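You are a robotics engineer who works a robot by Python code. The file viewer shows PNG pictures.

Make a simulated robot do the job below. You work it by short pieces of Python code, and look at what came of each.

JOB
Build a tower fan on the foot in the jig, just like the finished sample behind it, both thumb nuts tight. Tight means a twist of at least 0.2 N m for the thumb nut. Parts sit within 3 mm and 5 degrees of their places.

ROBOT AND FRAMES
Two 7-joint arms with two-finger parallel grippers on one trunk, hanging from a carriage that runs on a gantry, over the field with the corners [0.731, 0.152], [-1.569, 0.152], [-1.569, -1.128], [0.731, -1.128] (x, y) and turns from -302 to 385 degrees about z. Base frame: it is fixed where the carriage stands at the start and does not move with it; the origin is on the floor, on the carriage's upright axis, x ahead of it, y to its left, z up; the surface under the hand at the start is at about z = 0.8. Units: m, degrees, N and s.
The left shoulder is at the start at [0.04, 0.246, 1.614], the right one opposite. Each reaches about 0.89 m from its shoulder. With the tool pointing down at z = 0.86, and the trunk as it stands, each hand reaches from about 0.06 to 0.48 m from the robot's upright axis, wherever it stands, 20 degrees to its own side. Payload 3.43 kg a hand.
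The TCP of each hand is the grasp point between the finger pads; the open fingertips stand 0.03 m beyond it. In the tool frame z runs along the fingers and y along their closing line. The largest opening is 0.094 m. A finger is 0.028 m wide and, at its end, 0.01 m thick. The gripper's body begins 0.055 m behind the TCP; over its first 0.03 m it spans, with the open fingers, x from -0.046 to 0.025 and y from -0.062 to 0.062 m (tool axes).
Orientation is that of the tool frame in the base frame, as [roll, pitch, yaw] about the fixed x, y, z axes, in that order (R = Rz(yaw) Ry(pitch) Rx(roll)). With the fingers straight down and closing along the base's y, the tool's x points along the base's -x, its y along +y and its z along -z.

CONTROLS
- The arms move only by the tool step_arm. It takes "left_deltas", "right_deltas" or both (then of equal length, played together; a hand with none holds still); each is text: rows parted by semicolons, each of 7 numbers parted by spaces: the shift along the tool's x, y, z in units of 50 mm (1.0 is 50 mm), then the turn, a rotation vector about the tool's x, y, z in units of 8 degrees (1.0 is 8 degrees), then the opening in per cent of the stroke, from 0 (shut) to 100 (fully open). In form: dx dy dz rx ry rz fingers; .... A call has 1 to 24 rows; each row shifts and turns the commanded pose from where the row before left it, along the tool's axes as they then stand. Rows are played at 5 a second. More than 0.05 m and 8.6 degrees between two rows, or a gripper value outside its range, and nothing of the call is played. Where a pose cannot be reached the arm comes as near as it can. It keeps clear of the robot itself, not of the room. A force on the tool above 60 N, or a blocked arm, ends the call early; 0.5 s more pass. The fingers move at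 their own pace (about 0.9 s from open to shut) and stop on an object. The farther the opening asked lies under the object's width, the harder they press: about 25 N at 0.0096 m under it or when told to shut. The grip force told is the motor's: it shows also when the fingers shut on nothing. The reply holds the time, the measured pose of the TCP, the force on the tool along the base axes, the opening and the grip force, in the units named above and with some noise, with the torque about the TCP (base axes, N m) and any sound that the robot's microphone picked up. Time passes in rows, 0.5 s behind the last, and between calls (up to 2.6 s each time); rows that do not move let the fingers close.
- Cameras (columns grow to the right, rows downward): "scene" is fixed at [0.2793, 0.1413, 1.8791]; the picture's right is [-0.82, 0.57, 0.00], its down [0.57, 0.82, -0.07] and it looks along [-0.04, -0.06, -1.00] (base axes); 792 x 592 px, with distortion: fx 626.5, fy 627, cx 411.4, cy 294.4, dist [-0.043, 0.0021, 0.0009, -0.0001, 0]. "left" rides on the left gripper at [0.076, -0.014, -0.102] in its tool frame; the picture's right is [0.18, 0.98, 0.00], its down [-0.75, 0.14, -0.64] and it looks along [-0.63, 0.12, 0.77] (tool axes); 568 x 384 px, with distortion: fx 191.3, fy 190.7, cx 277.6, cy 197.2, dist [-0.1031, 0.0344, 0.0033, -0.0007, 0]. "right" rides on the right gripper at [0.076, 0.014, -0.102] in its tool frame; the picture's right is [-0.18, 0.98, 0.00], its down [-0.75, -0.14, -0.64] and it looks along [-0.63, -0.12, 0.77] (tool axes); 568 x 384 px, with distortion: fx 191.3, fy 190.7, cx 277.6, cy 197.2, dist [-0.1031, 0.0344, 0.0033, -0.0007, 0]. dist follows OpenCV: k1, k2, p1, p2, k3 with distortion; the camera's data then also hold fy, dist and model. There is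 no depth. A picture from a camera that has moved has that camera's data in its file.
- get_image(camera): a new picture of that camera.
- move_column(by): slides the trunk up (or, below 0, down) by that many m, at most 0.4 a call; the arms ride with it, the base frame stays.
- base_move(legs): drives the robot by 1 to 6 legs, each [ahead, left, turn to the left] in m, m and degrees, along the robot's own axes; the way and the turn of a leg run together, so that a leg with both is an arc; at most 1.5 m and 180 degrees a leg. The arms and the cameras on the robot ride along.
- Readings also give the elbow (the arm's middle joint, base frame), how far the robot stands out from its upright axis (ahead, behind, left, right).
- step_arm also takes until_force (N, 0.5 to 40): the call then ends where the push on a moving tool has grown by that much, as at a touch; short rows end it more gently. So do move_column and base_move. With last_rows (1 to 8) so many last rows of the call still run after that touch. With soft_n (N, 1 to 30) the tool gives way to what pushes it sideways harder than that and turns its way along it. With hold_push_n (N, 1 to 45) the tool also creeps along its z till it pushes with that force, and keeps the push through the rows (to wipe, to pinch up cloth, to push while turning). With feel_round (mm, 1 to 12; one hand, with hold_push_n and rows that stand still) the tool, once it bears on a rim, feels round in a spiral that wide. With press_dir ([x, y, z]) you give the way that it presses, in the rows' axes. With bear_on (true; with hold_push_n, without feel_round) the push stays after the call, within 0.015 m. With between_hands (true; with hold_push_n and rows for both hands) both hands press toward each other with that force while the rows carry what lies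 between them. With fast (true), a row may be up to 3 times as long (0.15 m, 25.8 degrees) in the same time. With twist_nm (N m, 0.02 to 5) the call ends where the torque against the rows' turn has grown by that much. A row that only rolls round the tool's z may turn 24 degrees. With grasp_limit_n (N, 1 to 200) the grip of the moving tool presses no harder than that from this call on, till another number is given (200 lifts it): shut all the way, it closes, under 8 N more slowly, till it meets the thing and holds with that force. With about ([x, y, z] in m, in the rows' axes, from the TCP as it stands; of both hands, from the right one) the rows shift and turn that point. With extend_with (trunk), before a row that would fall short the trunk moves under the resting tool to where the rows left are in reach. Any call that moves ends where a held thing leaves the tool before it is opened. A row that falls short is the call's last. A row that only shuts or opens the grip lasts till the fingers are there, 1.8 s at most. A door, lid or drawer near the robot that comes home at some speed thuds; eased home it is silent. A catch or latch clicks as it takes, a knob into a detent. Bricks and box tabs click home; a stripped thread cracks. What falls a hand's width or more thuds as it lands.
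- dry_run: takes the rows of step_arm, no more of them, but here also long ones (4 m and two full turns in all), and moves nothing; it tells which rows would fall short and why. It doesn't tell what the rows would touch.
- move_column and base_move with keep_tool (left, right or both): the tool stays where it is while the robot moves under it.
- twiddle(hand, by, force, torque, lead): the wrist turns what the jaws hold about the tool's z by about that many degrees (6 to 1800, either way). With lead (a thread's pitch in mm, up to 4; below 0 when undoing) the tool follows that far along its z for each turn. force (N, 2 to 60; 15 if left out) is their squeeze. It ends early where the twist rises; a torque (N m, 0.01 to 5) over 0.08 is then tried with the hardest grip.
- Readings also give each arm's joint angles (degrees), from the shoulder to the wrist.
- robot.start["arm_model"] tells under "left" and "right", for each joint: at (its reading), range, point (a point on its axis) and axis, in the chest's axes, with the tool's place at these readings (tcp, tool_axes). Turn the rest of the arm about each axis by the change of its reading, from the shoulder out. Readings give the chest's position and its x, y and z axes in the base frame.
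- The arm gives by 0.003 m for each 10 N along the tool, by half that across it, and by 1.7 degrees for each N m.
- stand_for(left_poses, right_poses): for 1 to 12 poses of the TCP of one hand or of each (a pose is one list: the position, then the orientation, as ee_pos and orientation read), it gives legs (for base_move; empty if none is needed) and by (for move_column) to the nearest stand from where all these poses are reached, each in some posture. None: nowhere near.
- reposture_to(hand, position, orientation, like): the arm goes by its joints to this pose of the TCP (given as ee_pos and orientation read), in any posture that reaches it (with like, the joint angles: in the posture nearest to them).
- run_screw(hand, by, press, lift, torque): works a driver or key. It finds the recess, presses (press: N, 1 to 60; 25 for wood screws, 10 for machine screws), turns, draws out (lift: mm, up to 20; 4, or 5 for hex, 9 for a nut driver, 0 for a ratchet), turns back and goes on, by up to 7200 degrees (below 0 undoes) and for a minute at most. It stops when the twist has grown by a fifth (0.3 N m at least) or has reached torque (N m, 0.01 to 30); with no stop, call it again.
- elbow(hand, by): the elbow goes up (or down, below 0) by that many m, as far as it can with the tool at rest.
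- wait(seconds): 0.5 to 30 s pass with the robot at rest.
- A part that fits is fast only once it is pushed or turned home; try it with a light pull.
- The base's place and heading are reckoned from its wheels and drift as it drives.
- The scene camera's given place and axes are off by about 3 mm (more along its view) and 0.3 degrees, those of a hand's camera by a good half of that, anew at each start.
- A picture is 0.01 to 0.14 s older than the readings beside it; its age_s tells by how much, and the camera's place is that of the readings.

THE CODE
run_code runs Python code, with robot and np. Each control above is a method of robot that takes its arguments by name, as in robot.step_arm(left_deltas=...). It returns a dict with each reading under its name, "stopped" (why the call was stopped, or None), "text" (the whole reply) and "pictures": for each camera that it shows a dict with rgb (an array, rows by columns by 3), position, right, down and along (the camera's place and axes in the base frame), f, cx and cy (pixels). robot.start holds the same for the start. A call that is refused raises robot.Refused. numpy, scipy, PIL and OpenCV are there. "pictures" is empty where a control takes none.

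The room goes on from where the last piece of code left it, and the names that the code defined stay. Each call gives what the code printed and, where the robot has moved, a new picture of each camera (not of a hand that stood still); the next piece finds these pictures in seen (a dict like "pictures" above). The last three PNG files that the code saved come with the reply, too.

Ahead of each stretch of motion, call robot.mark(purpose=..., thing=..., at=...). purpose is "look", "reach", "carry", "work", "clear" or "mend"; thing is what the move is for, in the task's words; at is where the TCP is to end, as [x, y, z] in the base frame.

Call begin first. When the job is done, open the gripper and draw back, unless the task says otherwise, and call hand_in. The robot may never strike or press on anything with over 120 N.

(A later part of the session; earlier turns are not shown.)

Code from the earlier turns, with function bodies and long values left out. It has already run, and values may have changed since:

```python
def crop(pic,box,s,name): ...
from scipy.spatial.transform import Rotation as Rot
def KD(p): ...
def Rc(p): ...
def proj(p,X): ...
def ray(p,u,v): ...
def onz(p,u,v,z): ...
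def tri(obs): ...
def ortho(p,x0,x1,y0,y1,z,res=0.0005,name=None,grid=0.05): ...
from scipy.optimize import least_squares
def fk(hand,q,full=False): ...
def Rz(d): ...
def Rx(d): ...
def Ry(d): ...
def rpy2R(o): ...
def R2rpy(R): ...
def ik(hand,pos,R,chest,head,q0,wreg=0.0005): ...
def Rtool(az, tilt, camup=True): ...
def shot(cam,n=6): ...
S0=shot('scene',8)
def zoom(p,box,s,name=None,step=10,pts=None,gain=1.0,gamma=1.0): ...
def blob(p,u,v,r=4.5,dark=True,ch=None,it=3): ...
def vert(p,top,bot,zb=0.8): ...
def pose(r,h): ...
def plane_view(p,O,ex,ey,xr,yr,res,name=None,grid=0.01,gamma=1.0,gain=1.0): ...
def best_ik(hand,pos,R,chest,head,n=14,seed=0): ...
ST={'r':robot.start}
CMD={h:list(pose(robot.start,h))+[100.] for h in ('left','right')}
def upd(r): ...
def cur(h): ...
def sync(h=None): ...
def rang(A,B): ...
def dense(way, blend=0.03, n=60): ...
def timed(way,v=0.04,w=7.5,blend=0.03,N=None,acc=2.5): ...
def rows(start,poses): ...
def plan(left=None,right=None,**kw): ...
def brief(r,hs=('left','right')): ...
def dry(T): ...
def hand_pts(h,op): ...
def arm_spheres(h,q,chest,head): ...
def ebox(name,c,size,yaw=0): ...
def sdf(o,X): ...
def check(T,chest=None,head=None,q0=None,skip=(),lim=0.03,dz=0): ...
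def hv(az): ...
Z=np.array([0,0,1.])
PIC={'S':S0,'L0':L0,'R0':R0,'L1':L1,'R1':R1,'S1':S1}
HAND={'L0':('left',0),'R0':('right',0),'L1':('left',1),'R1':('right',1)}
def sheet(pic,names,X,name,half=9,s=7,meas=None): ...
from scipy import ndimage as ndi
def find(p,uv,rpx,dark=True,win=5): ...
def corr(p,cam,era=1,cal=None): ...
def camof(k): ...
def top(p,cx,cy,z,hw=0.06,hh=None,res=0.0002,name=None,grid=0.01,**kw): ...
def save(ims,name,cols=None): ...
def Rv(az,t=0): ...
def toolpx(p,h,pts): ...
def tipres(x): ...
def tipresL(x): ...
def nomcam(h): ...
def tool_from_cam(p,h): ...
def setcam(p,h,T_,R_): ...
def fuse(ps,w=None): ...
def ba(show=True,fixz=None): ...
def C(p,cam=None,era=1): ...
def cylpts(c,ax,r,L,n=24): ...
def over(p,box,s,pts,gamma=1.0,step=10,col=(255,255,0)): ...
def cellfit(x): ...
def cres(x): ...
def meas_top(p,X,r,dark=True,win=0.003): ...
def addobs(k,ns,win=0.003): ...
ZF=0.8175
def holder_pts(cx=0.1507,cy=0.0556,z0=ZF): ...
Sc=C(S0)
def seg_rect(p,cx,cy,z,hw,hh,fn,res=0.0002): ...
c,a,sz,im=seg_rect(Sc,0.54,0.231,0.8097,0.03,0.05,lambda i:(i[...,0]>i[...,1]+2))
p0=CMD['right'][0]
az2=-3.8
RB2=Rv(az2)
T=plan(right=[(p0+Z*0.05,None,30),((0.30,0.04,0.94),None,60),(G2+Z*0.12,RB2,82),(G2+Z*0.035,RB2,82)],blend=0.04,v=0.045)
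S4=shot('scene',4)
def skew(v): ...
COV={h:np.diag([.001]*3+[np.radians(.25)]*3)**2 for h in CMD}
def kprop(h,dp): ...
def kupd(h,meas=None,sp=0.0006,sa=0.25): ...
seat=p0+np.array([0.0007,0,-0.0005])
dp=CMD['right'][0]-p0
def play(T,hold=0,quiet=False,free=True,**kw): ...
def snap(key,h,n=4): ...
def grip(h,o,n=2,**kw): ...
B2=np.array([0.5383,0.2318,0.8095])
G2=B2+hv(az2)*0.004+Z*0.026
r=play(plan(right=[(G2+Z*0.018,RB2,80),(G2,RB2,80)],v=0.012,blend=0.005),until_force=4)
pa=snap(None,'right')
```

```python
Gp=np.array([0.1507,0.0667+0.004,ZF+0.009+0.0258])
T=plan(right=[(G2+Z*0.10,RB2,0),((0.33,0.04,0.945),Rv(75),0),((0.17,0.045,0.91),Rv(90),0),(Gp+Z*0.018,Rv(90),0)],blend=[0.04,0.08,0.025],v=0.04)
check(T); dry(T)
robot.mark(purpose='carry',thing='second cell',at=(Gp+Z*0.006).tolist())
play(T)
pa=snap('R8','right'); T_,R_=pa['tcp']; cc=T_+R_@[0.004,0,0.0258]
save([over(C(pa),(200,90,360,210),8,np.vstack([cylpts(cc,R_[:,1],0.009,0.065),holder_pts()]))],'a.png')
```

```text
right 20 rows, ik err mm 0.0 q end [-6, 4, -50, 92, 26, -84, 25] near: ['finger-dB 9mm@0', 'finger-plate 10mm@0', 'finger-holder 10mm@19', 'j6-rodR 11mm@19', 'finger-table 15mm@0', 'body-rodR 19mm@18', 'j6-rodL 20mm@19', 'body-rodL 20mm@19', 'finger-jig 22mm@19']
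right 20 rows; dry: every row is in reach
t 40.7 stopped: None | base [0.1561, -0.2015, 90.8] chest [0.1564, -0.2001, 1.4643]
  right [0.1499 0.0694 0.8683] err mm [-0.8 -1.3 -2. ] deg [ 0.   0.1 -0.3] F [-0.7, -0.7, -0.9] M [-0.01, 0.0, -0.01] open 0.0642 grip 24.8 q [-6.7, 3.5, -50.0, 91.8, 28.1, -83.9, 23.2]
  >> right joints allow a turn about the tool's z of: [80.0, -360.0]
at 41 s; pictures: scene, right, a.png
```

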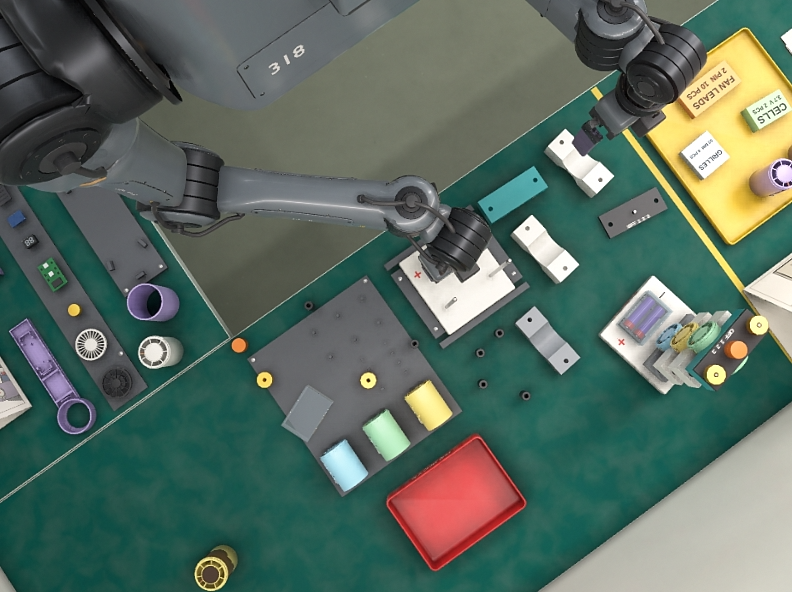

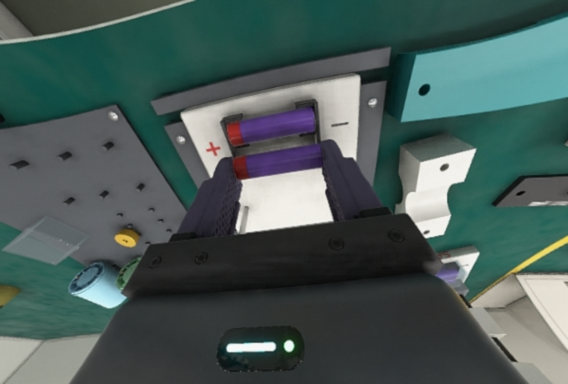

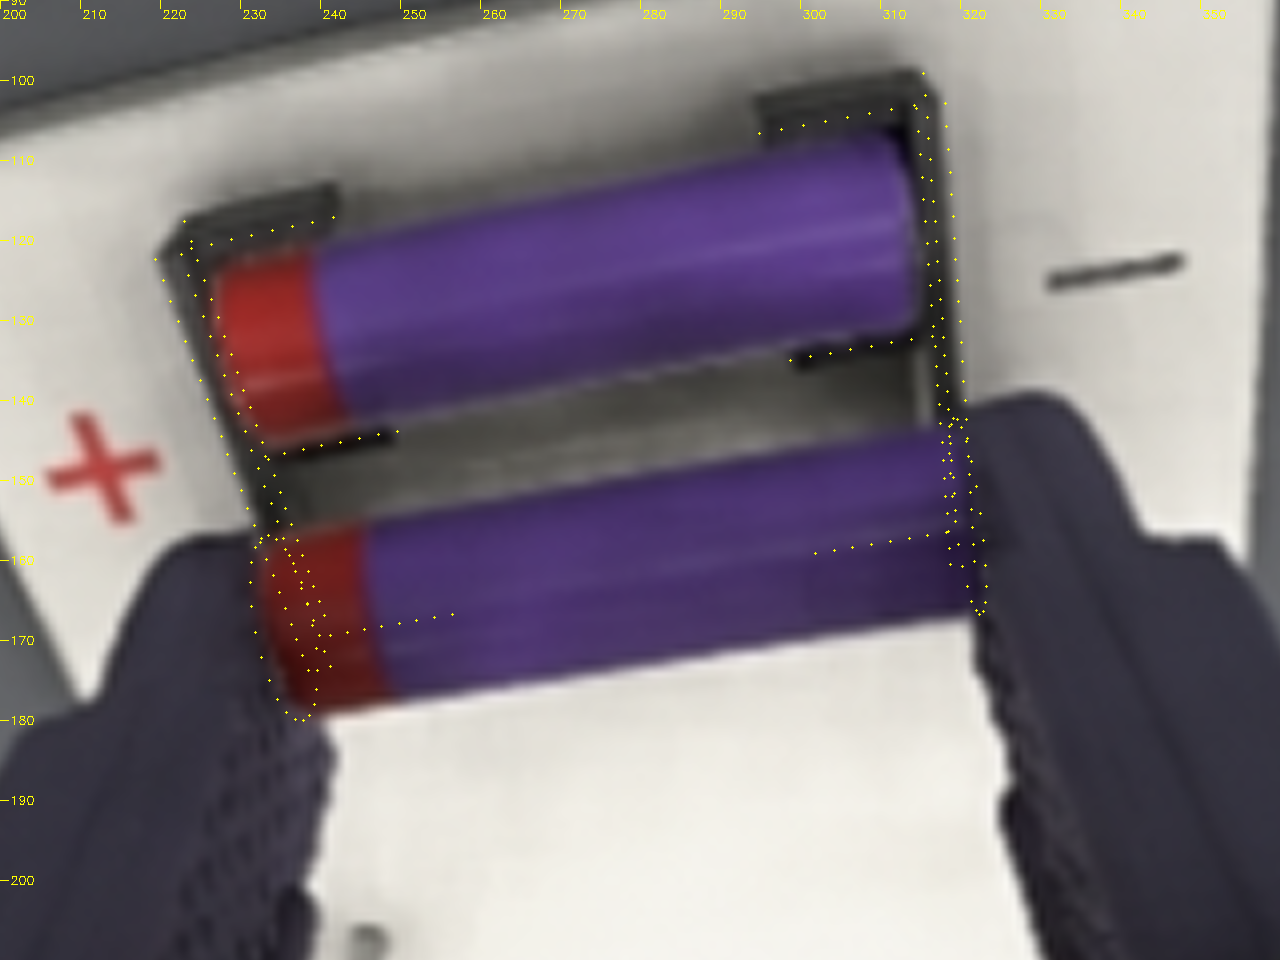

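```python
pc=C(pa); print(pa['tcp'][0],CMD['right'][0],cur('right')[0])
save([top(pc,0.151,0.052,ZF+0.0115,0.065,0.03,res=0.0001,grid=0.005,gamma=0.6),top(pc,0.151,0.052,ZF,0.065,0.03,res=0.0001,grid=0.005,gamma=0.6)],'a.png',1)
```

```text
[0.1499 0.0694 0.8689] [0.1501 0.0697 0.8687] [0.1499 0.0694 0.8683]
at 41 s; pictures: a.png
```

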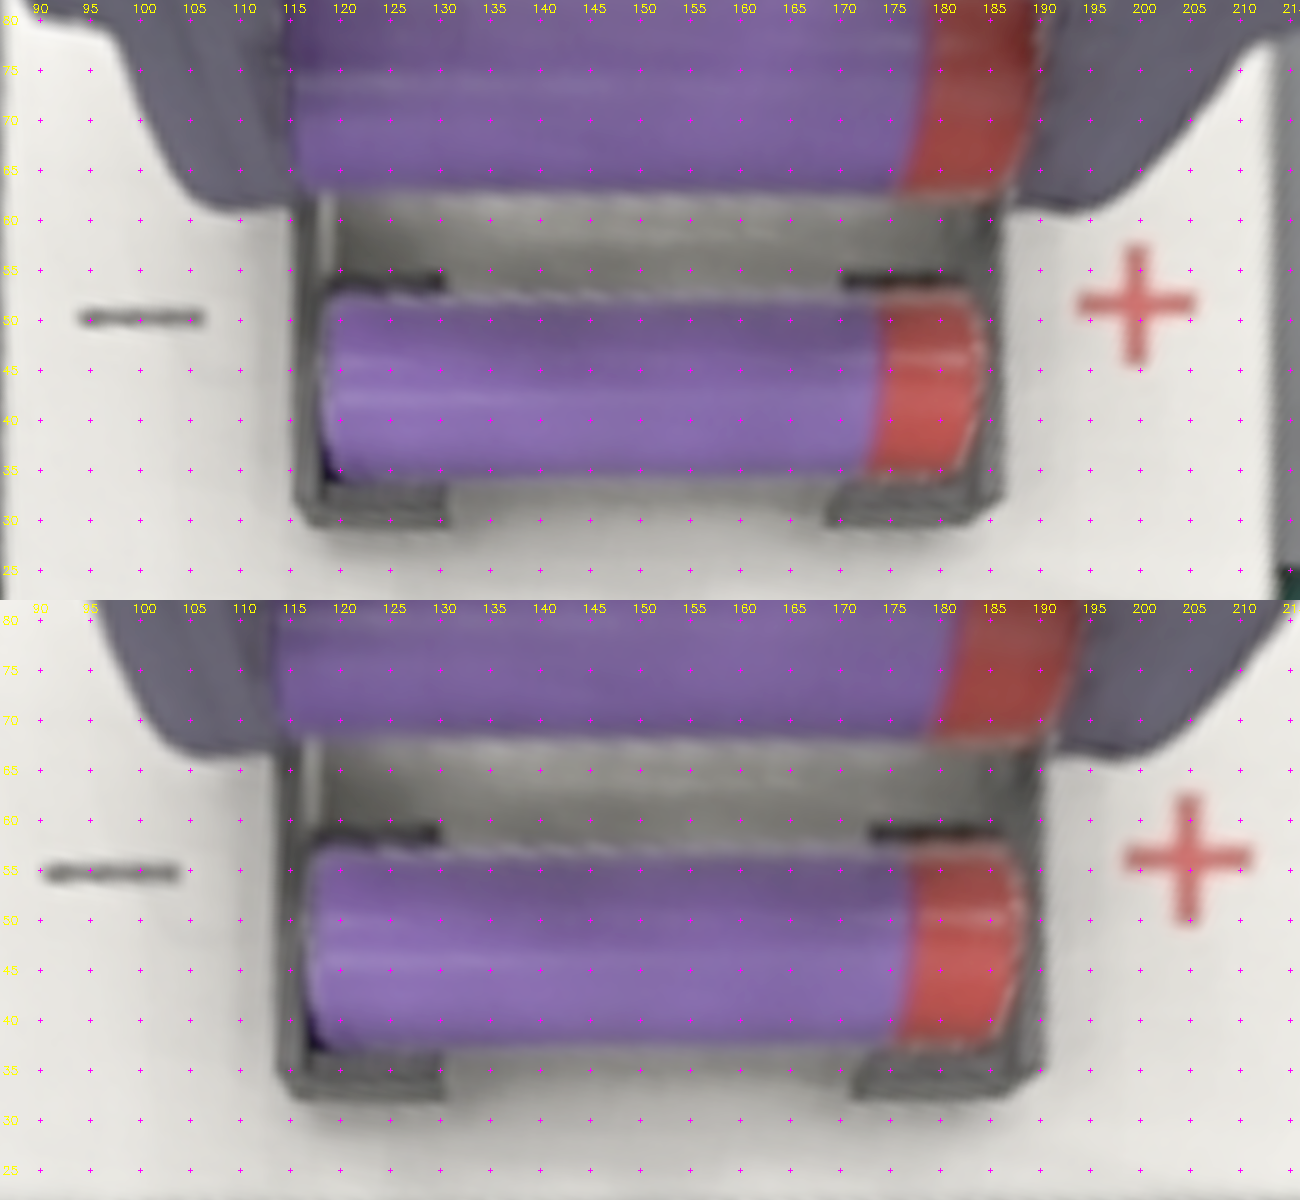

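```python
p0=CMD['right'][0]+np.array([0.00095,0.0013,0]); R_=Rv(90)
r=play(plan(right=[((p0[0],p0[1],0.866),R_,0),((p0[0],p0[1],0.859),R_,0)],v=0.003,blend=0.0005),until_force=3)
pa=snap(None,'right'); T_,R_=pa['tcp']; cc=T_+R_@[0.0045,0,0.0258]
save([over(C(pa),(200,90,360,210),8,np.vstack([cylpts(cc,R_[:,1],0.009,0.065),holder_pts()]))],'a.png')
```

```text
t 42.2 stopped: None | base [0.1561, -0.2015, 90.8] chest [0.1564, -0.2, 1.4643]
  right [0.1506 0.0709 0.8609] err mm [-0.4 -0.1  1.9] deg [ 0.1  0.1 -0.3] F [-0.7, -0.1, -0.8] M [-0.02, -0.02, 0.02] open 0.0642 grip 25.0 q [-7.1, 2.7, -48.7, 90.1, 27.3, -82.3, 22.8]
  >> right joints allow a turn about the tool's z of: [70.0, -360.0]
at 42 s; pictures: scene, right, a.png
```

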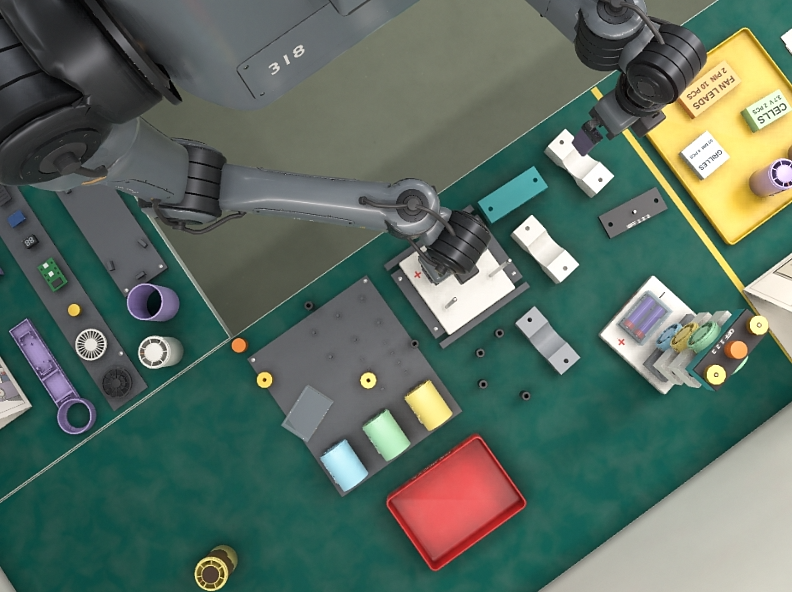

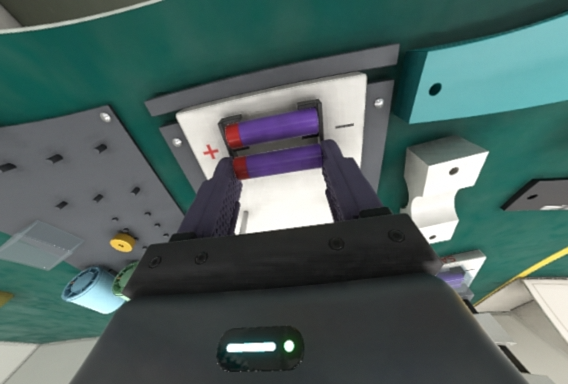

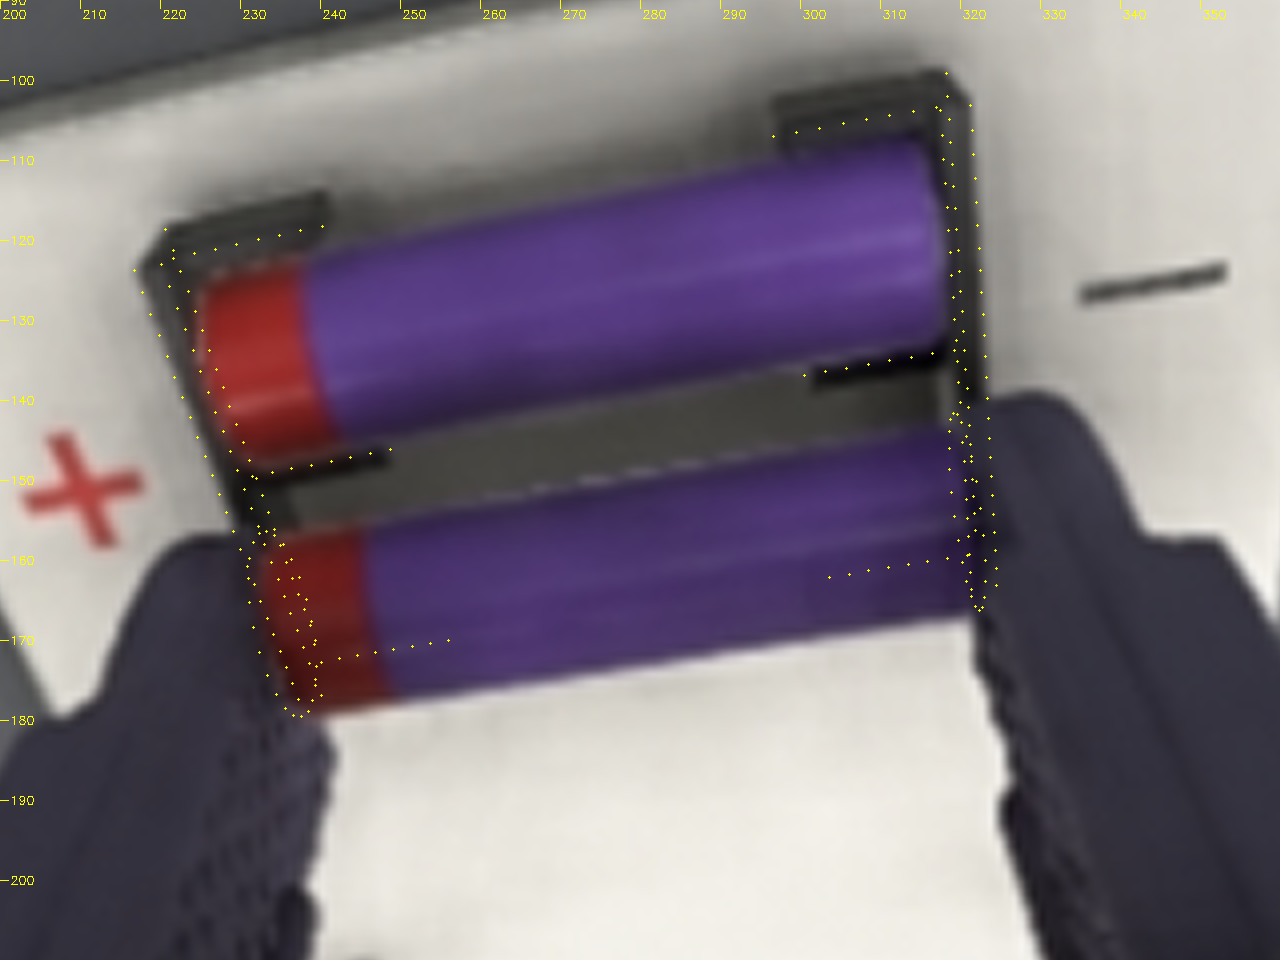

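```python
robot.mark(purpose='clear',thing='second cell',at=CMD['right'][0].tolist())
grip('right',82,2)
pa=snap('R9','right')
R7=PIC['R7']
def boxpts(c,size,yaw,n=12):
    R=Rz(yaw); h=np.array(size)/2; P=[]
    for ax in range(3):
        o=[i for i in range(3) if i!=ax]
        for s1 in(-1,1):
            for s2 in(-1,1):
                for t in np.linspace(-1,1,n if ax<2 else 4):
                    v=np.zeros(3); v[ax]=t*h[ax]; v[o[0]]=s1*h[o[0]]; v[o[1]]=s2*h[o[1]]; P.append(np.array(c)+R@v)
    return np.array(P)
save([zoom(pa,(200,90,360,210),4),zoom(R7,(70,45,230,185),5,gamma=0.8)],'a.png')
save([over(C(R7),(70,45,230,185),5,boxpts((0.488,0.140,0.8177),(.079,.051,.022),21.3)),over(C(S0),(275,378,345,448),10,boxpts((0.488,0.140,0.8177),(.079,.051,.022),21.3))],'b.png')
```

```text
t 42.9 stopped: None | base [0.1561, -0.2015, 90.8] chest [0.1565, -0.2, 1.4643]
  right [0.1505 0.071  0.861 ] err mm [-0.3 -0.   1.1] deg [ 0.09  0.05 -0.27] F [0.0, -0.4, -0.2] M [0.04, -0.02, -0.01] open 0.0772 grip 0.1 q [-7.1, 2.7, -48.7, 90.1, 27.3, -82.3, 22.8]
  >> left_mean force: [-0.05, -0.01, 0.1] | right_mean force: [0.38, 0.04, -0.37] | right joints allow a turn about the tool's z of: [70.0, -360.0]
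at 43 s; pictures: scene, right, a.png, b.png
```

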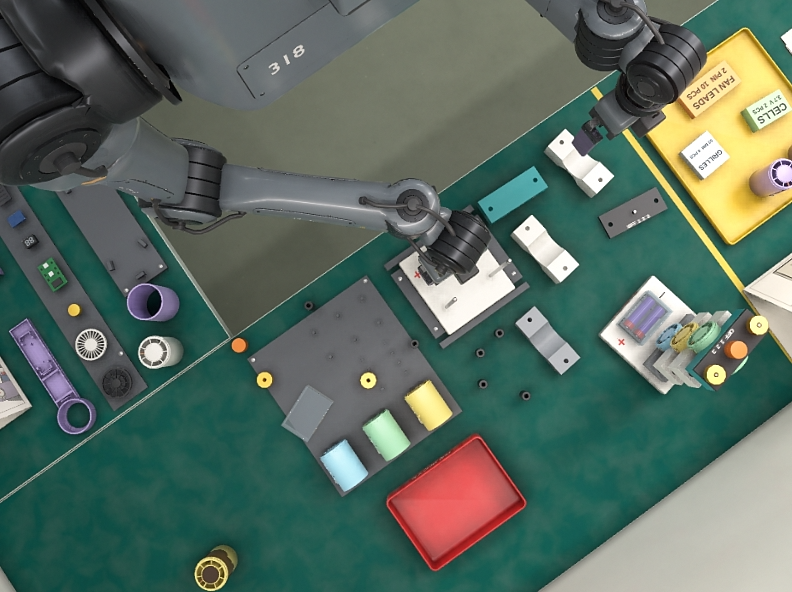

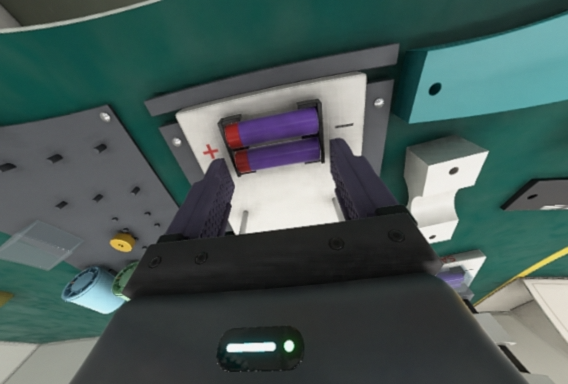

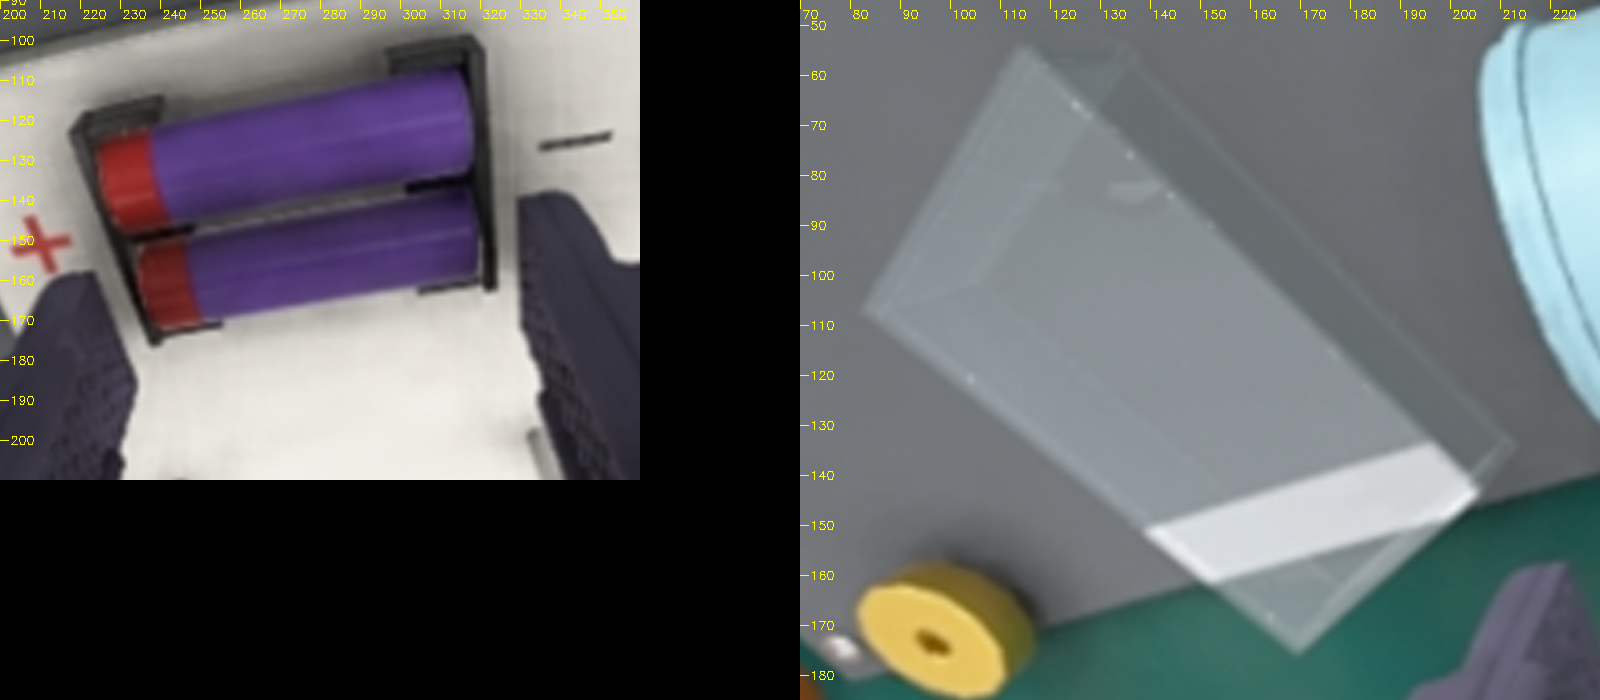

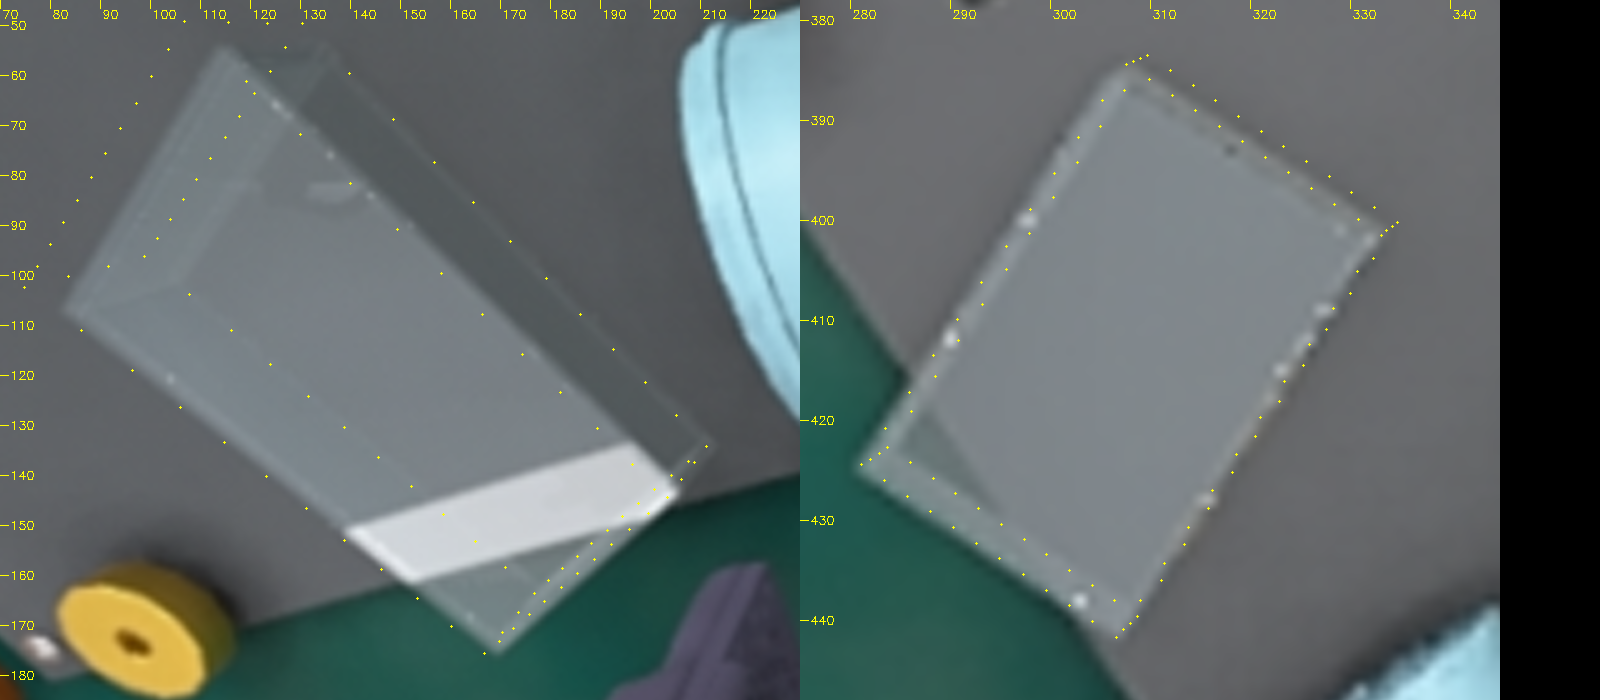

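```python
a7=C(R7); Sc=C(S0)
def lidc(x,sx,sy,topz):
    return np.array([x[0],x[1],x[5] if topz else 0.8067])+Rz(x[2])@np.array([sx*x[3]/2,sy*x[4]/2,0])
ob=[(a7,-1,1,1,114.8,53.8),(a7,-1,-1,1,82.2,107.2),(a7,1,-1,1,169.6,176.2),(a7,1,1,1,205.8,143.6),(a7,-1,1,0,135.6,53),(a7,1,1,0,213,133),
    (Sc,-1,-1,1,307.6,384.3),(Sc,-1,1,1,333.2,401.5),(Sc,1,1,1,306.8,442),(Sc,1,-1,1,280.2,425)]
s=least_squares(lambda x:np.concatenate([proj(p,lidc(x,a,b,t))[0]-[u,v] for p,a,b,t,u,v in ob]),[0.488,0.14,21,0.079,0.051,0.829],x_scale=[.001,.001,1,.001,.001,.001]); print(s.x,s.fun.round(1))
LID=s.x; RL=Rv(90+LID[2]); GL=np.array([LID[0],LID[1],LID[5]-0.015+0.0297])
p0=CMD['right'][0]
T=plan(right=[(p0+np.array([0,-0.02,0.05]),None,90),((0.30,0.04,0.925),Rv(98),100),(GL+Z*0.07,RL,100),(GL+Z*0.025,RL,100)],blend=[0.02,0.06,0.03],v=0.045)
check(T); dry(T)
```

```text
[ 0.49    0.1409 21.9228  0.0771  0.0528  0.8267] [-0.  -0.4 -0.  -0.3 -0.7 -0.5  0.4 -0.3 -0.9  0.1  0.   1.1 -1.5  1.3 -0.6  1.5  0.4  0.4  0.4 -0.1]
right 12 rows, ik err mm 0.0 q end [-12, -4, 16, 97, 6, -84, -43] near: ['finger-lid 9mm@11', 'finger-holder 13mm@0', 'j6-rodR 16mm@0', 'body-rodR 22mm@0', 'body-rodL 23mm@0', 'j6-rodL 24mm@0', 'finger-jig 25mm@0', 'finger-plate 28mm@11']
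right 12 rows; dry: every row is in reach
at 43 s; pictures: scene
```

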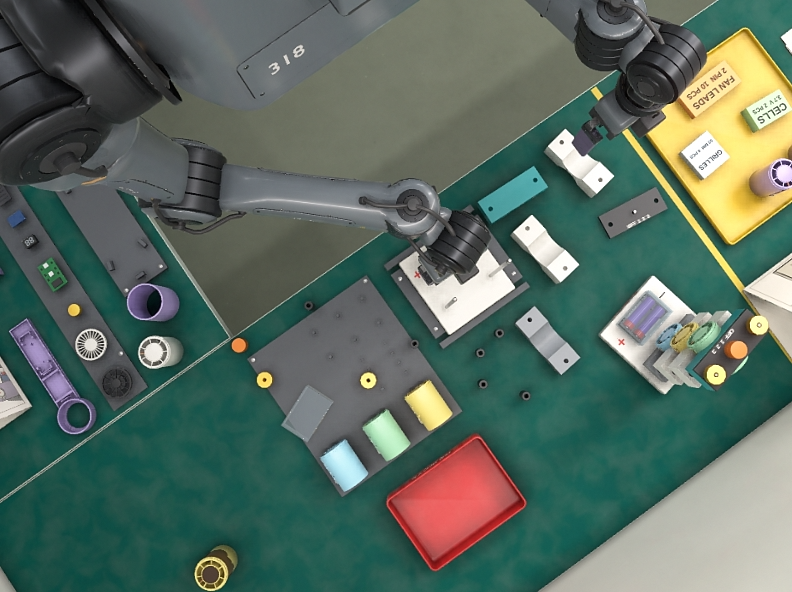

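```python
robot.mark(purpose='reach',thing='battery lid',at=GL.tolist())
play(T)
pa=snap('R10','right')
save([over(C(pa),(200,85,360,215),8,boxpts((LID[0],LID[1],(LID[5]+0.8067)/2),(LID[3],LID[4],LID[5]-0.8067),LID[2]),gamma=0.8)],'a.png')
```

```text
t 45.7 stopped: None | base [0.1561, -0.2015, 90.8] chest [0.1565, -0.2, 1.4643]
  right [0.4913 0.1412 0.865 ] err mm [ 1.3  0.3 -1.4] deg [ 0.28  0.11 -0.42] F [-0.4, -0.5, -0.5] M [0.01, -0.03, 0.0] open 0.0939 grip 0.1 q [-11.9, -4.6, 16.8, 96.2, 5.1, -83.3, -43.2]
  >> right joints allow a turn about the tool's z of: [110.0, -250.0]
at 46 s; pictures: scene, right, a.png
```

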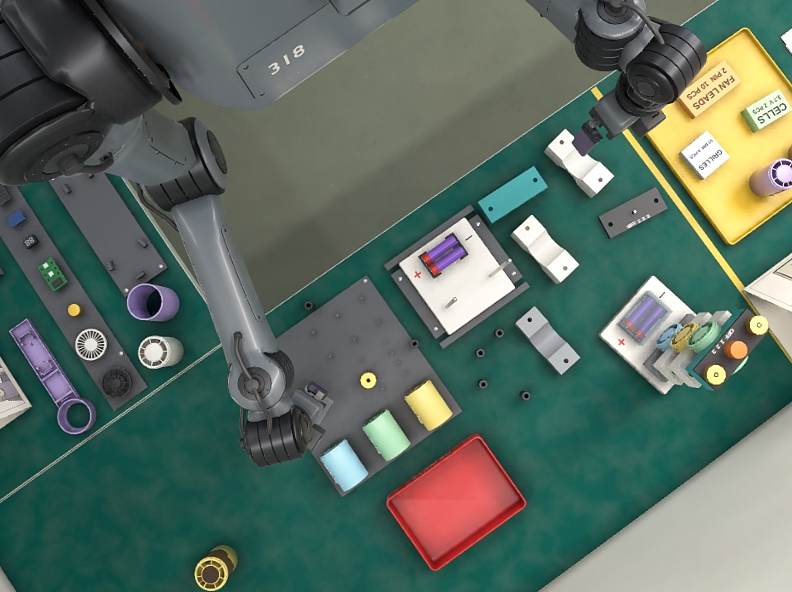

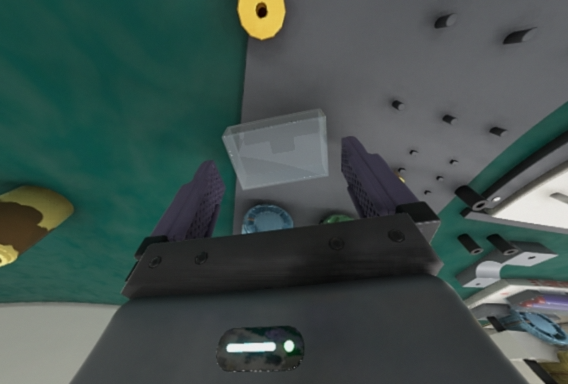

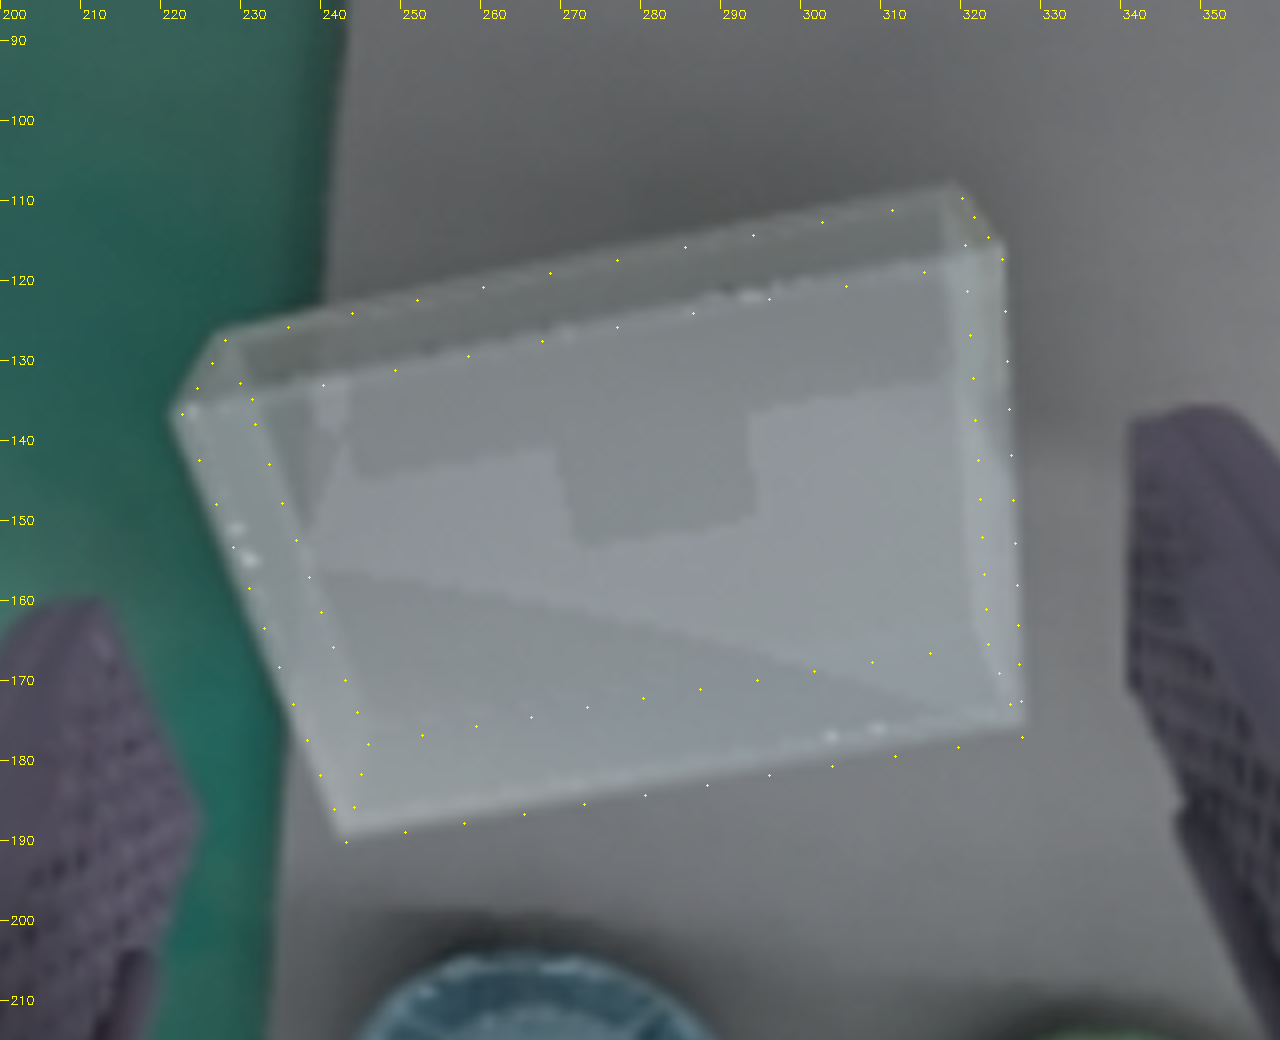

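```python
a10=C(pa)
ob2=[(a10,1,-1,1,220.6,136.3),(a10,-1,-1,1,325.4,115.2),(a10,-1,1,1,328.2,175.4),(a10,1,1,1,242.3,190.0),(a10,1,-1,0,227,126.3),(a10,-1,-1,0,319.6,107.6)]
s=least_squares(lambda x:np.concatenate([(proj(p,lidc(x,a,b,t))[0]-[u,v])*(1 if p is a10 else 0.25) for p,a,b,t,u,v in ob+ob2]),LID,x_scale=[.001,.001,1,.001,.001,.001]); print(s.x,s.fun.round(1))
LID=s.x; RL=Rv(90+LID[2]); GL=np.array([LID[0],LID[1],0.8067+0.006+0.0297])
r=play(plan(right=[(GL,RL,94)],v=0.012))
grip('right',0,2)
pa=snap('R11','right'); T_,R_=pa['tcp']; lidrel=R_.T@(np.array([LID[0],LID[1],0.8067])-T_); print(lidrel)
if ST['r']['right_opening']>0.07:
    Gp=np.array([0.1508,0.0554,ZF+lidrel[2]])
    T=plan(right=[(GL+Z*0.06,RL,0),((0.30,0.05,0.915),Rv(96),0),(Gp+Z*0.055,Rv(90),0),(Gp+Z*0.024,Rv(90),0)],blend=[0.03,0.06,0.025],v=0.04); check(T)
    robot.mark(purpose='carry',thing='battery lid',at=Gp.tolist())
    play(T)
    pa=snap('R12','right'); T_,R_=pa['tcp']; cc=T_+R_@(lidrel*[1,0,1])
    save([over(C(pa),(200,85,360,215),8,np.vstack([boxpts(cc+Z*(LID[5]-0.8067)/2,(LID[3],LID[4],LID[5]-0.8067),0),holder_pts()]),gamma=0.8)],'a.png')
```

```text
[ 0.4907  0.14   22.4437  0.0781  0.0531  0.8267] [-0.4  0.1 -0.2  0.3 -0.1  0.2  0.1  0.2 -0.6  0.2  0.   0.5 -0.6  0.2 -0.3  0.2 -0.   0.1 -0.1  0.   0.4 -0.4 -0.4 -0.  -0.   0.5  0.2 -0.2 -0.4  0.5  0.4
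  0.1]
t 47.2 stopped: None | base [0.1561, -0.2015, 90.8] chest [0.1565, -0.2, 1.4643]
  right [0.4906 0.1409 0.8431] err mm [-0.1  0.9  0.7] deg [0.24 0.21 0.26] F [-0.2, -0.4, 0.0] M [-0.03, 0.03, -0.01] open 0.0893 grip 0.2 q [-11.2, -4.6, 17.3, 92.3, 4.2, -80.0, -43.7]
  >> right joints allow a turn about the tool's z of: [80.0, -250.0]
t 48.6 stopped: None | base [0.1561, -0.2015, 90.8] chest [0.1565, -0.2, 1.4643]
  right [0.4907 0.1408 0.8429] err mm [0.  0.4 0.2] deg [0.2  0.19 0.23] F [-0.6, -0.1, 0.2] M [0.02, -0.01, 0.0] open 0.0773 grip 24.7 q [-11.2, -4.6, 17.3, 92.2, 4.2, -80.0, -43.8]
  >> left_mean force: [-0.18, 0.14, 0.07] | right_mean force: [-0.03, 0.08, -0.18] | right joints allow a turn about the tool's z of: [80.0, -250.0]
[0.0007 0.0001 0.0365]
right 13 rows, ik err mm 0.0 q end [-7, 5, -53, 95, 31, -85, 23] near: ['finger-lid -4mm@0', 'finger-plate 17mm@0', 'finger-holder 18mm@12', 'finger-table 23mm@0', 'body-rodR 24mm@10', 'j6-rodR 24mm@9', 'body-rodL 30mm@12', 'finger-jig 30mm@12']
t 51.7 stopped: None | base [0.1561, -0.2015, 90.8] chest [0.1564, -0.2, 1.4647]
  right [0.1502 0.0555 0.8798] err mm [-0.6  0.1  1.8] deg [ 0.2 -0.1 -0.2] F [0.2, 0.3, -0.4] M [0.01, -0.03, -0.02] open 0.0773 grip 24.9 q [-6.7, 4.8, -53.7, 94.2, 35.6, -85.4, 19.2]
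  >> right joints allow a turn about the tool's z of: [90.0, -360.0]
at 52 s; pictures: scene, right, a.png
```

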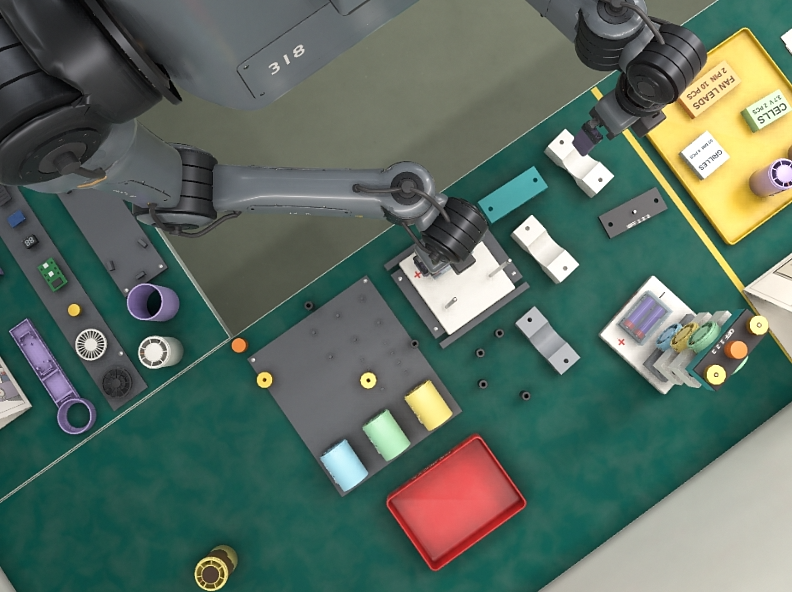

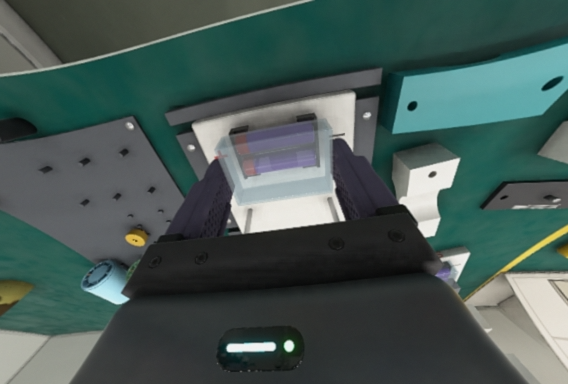

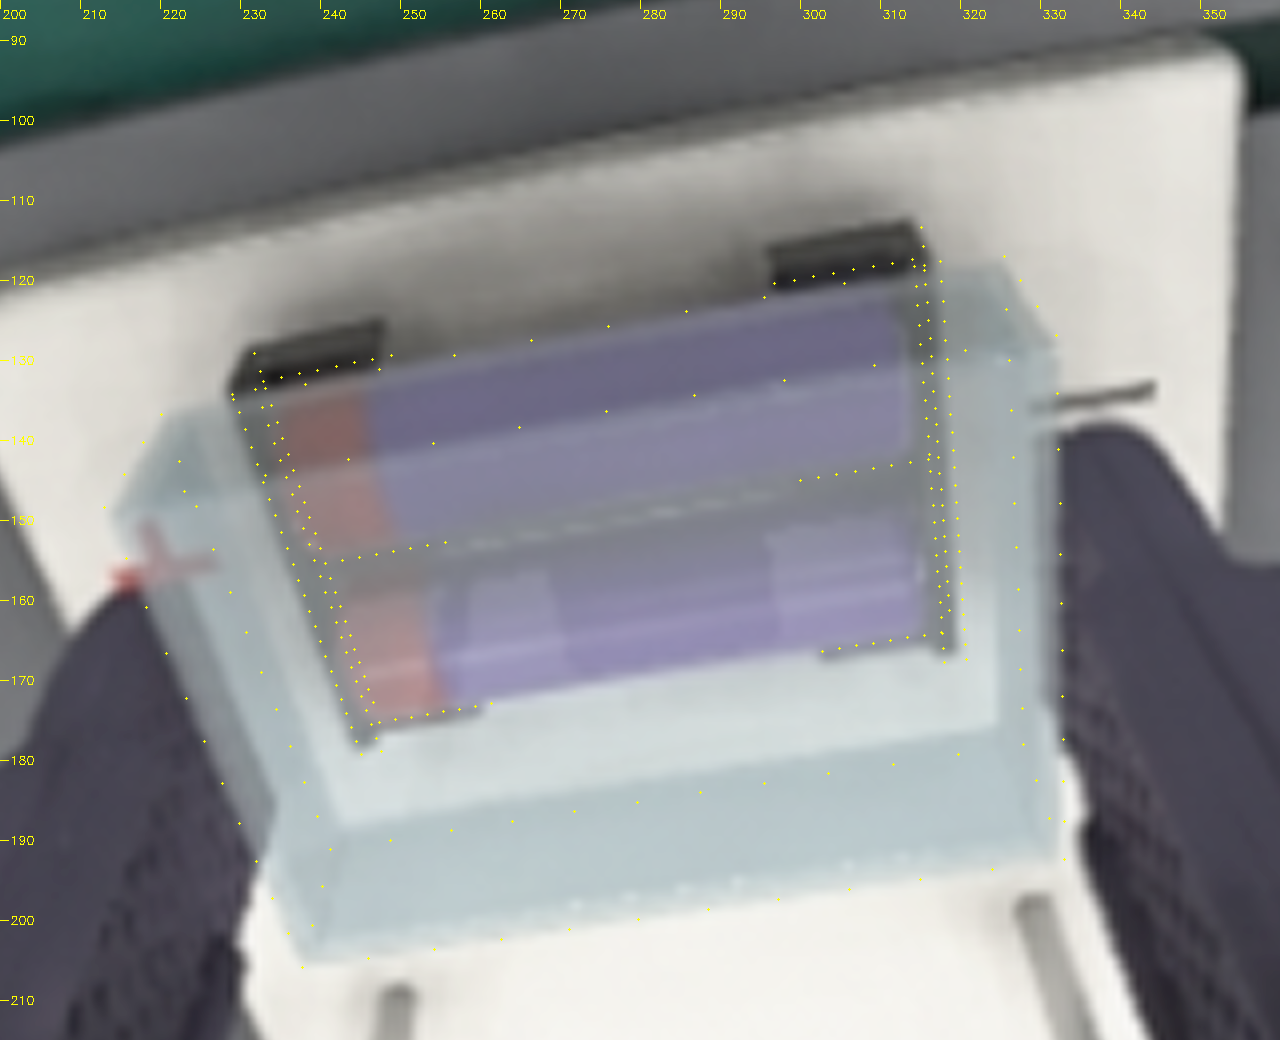

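```python
p0=CMD['right'][0]+np.array([0.001,0,0]); R_=Rv(90)
r=play(plan(right=[((p0[0],p0[1],0.873),R_,0),((p0[0],p0[1],0.852),R_,0)],v=0.005,blend=0.001),until_force=4)
pa=snap(None,'right'); T_,R_=pa['tcp']; cc=T_+R_@(lidrel*[1,0,1])
save([over(C(pa),(200,85,360,215),8,np.vstack([boxpts(cc+Z*(LID[5]-0.8067)/2,(LID[3],LID[4],LID[5]-0.8067),0),holder_pts()]),gamma=0.8)],'a.png')
```

```text
t 53.8 stopped: stopped in row 8 (right hand): the force on the tool changed by as much as was asked; the commanded pose now lies on the row's line, as far along as the tool got | base [0.1561, -0.2015, 90.8] chest [0.1565, -0.2001, 1.4647]
  right [0.152  0.0553 0.8556] err mm [ 0.6 -0.2  0.1] deg [ 0.3 -0.  -0.2] F [0.1, -0.2, 0.0] M [0.07, 0.06, -0.03] open 0.0773 grip 24.8 q [-8.5, 2.6, -50.4, 89.9, 33.4, -80.8, 18.2]
  >> right joints allow a turn about the tool's z of: [60.0, -360.0] | heard: snap | stopped in row 8 (right hand): the force on the tool changed by as much as was asked; the commanded pose now lies on the row's line, as far along as the tool got
at 54 s; pictures: scene, right, a.png
```

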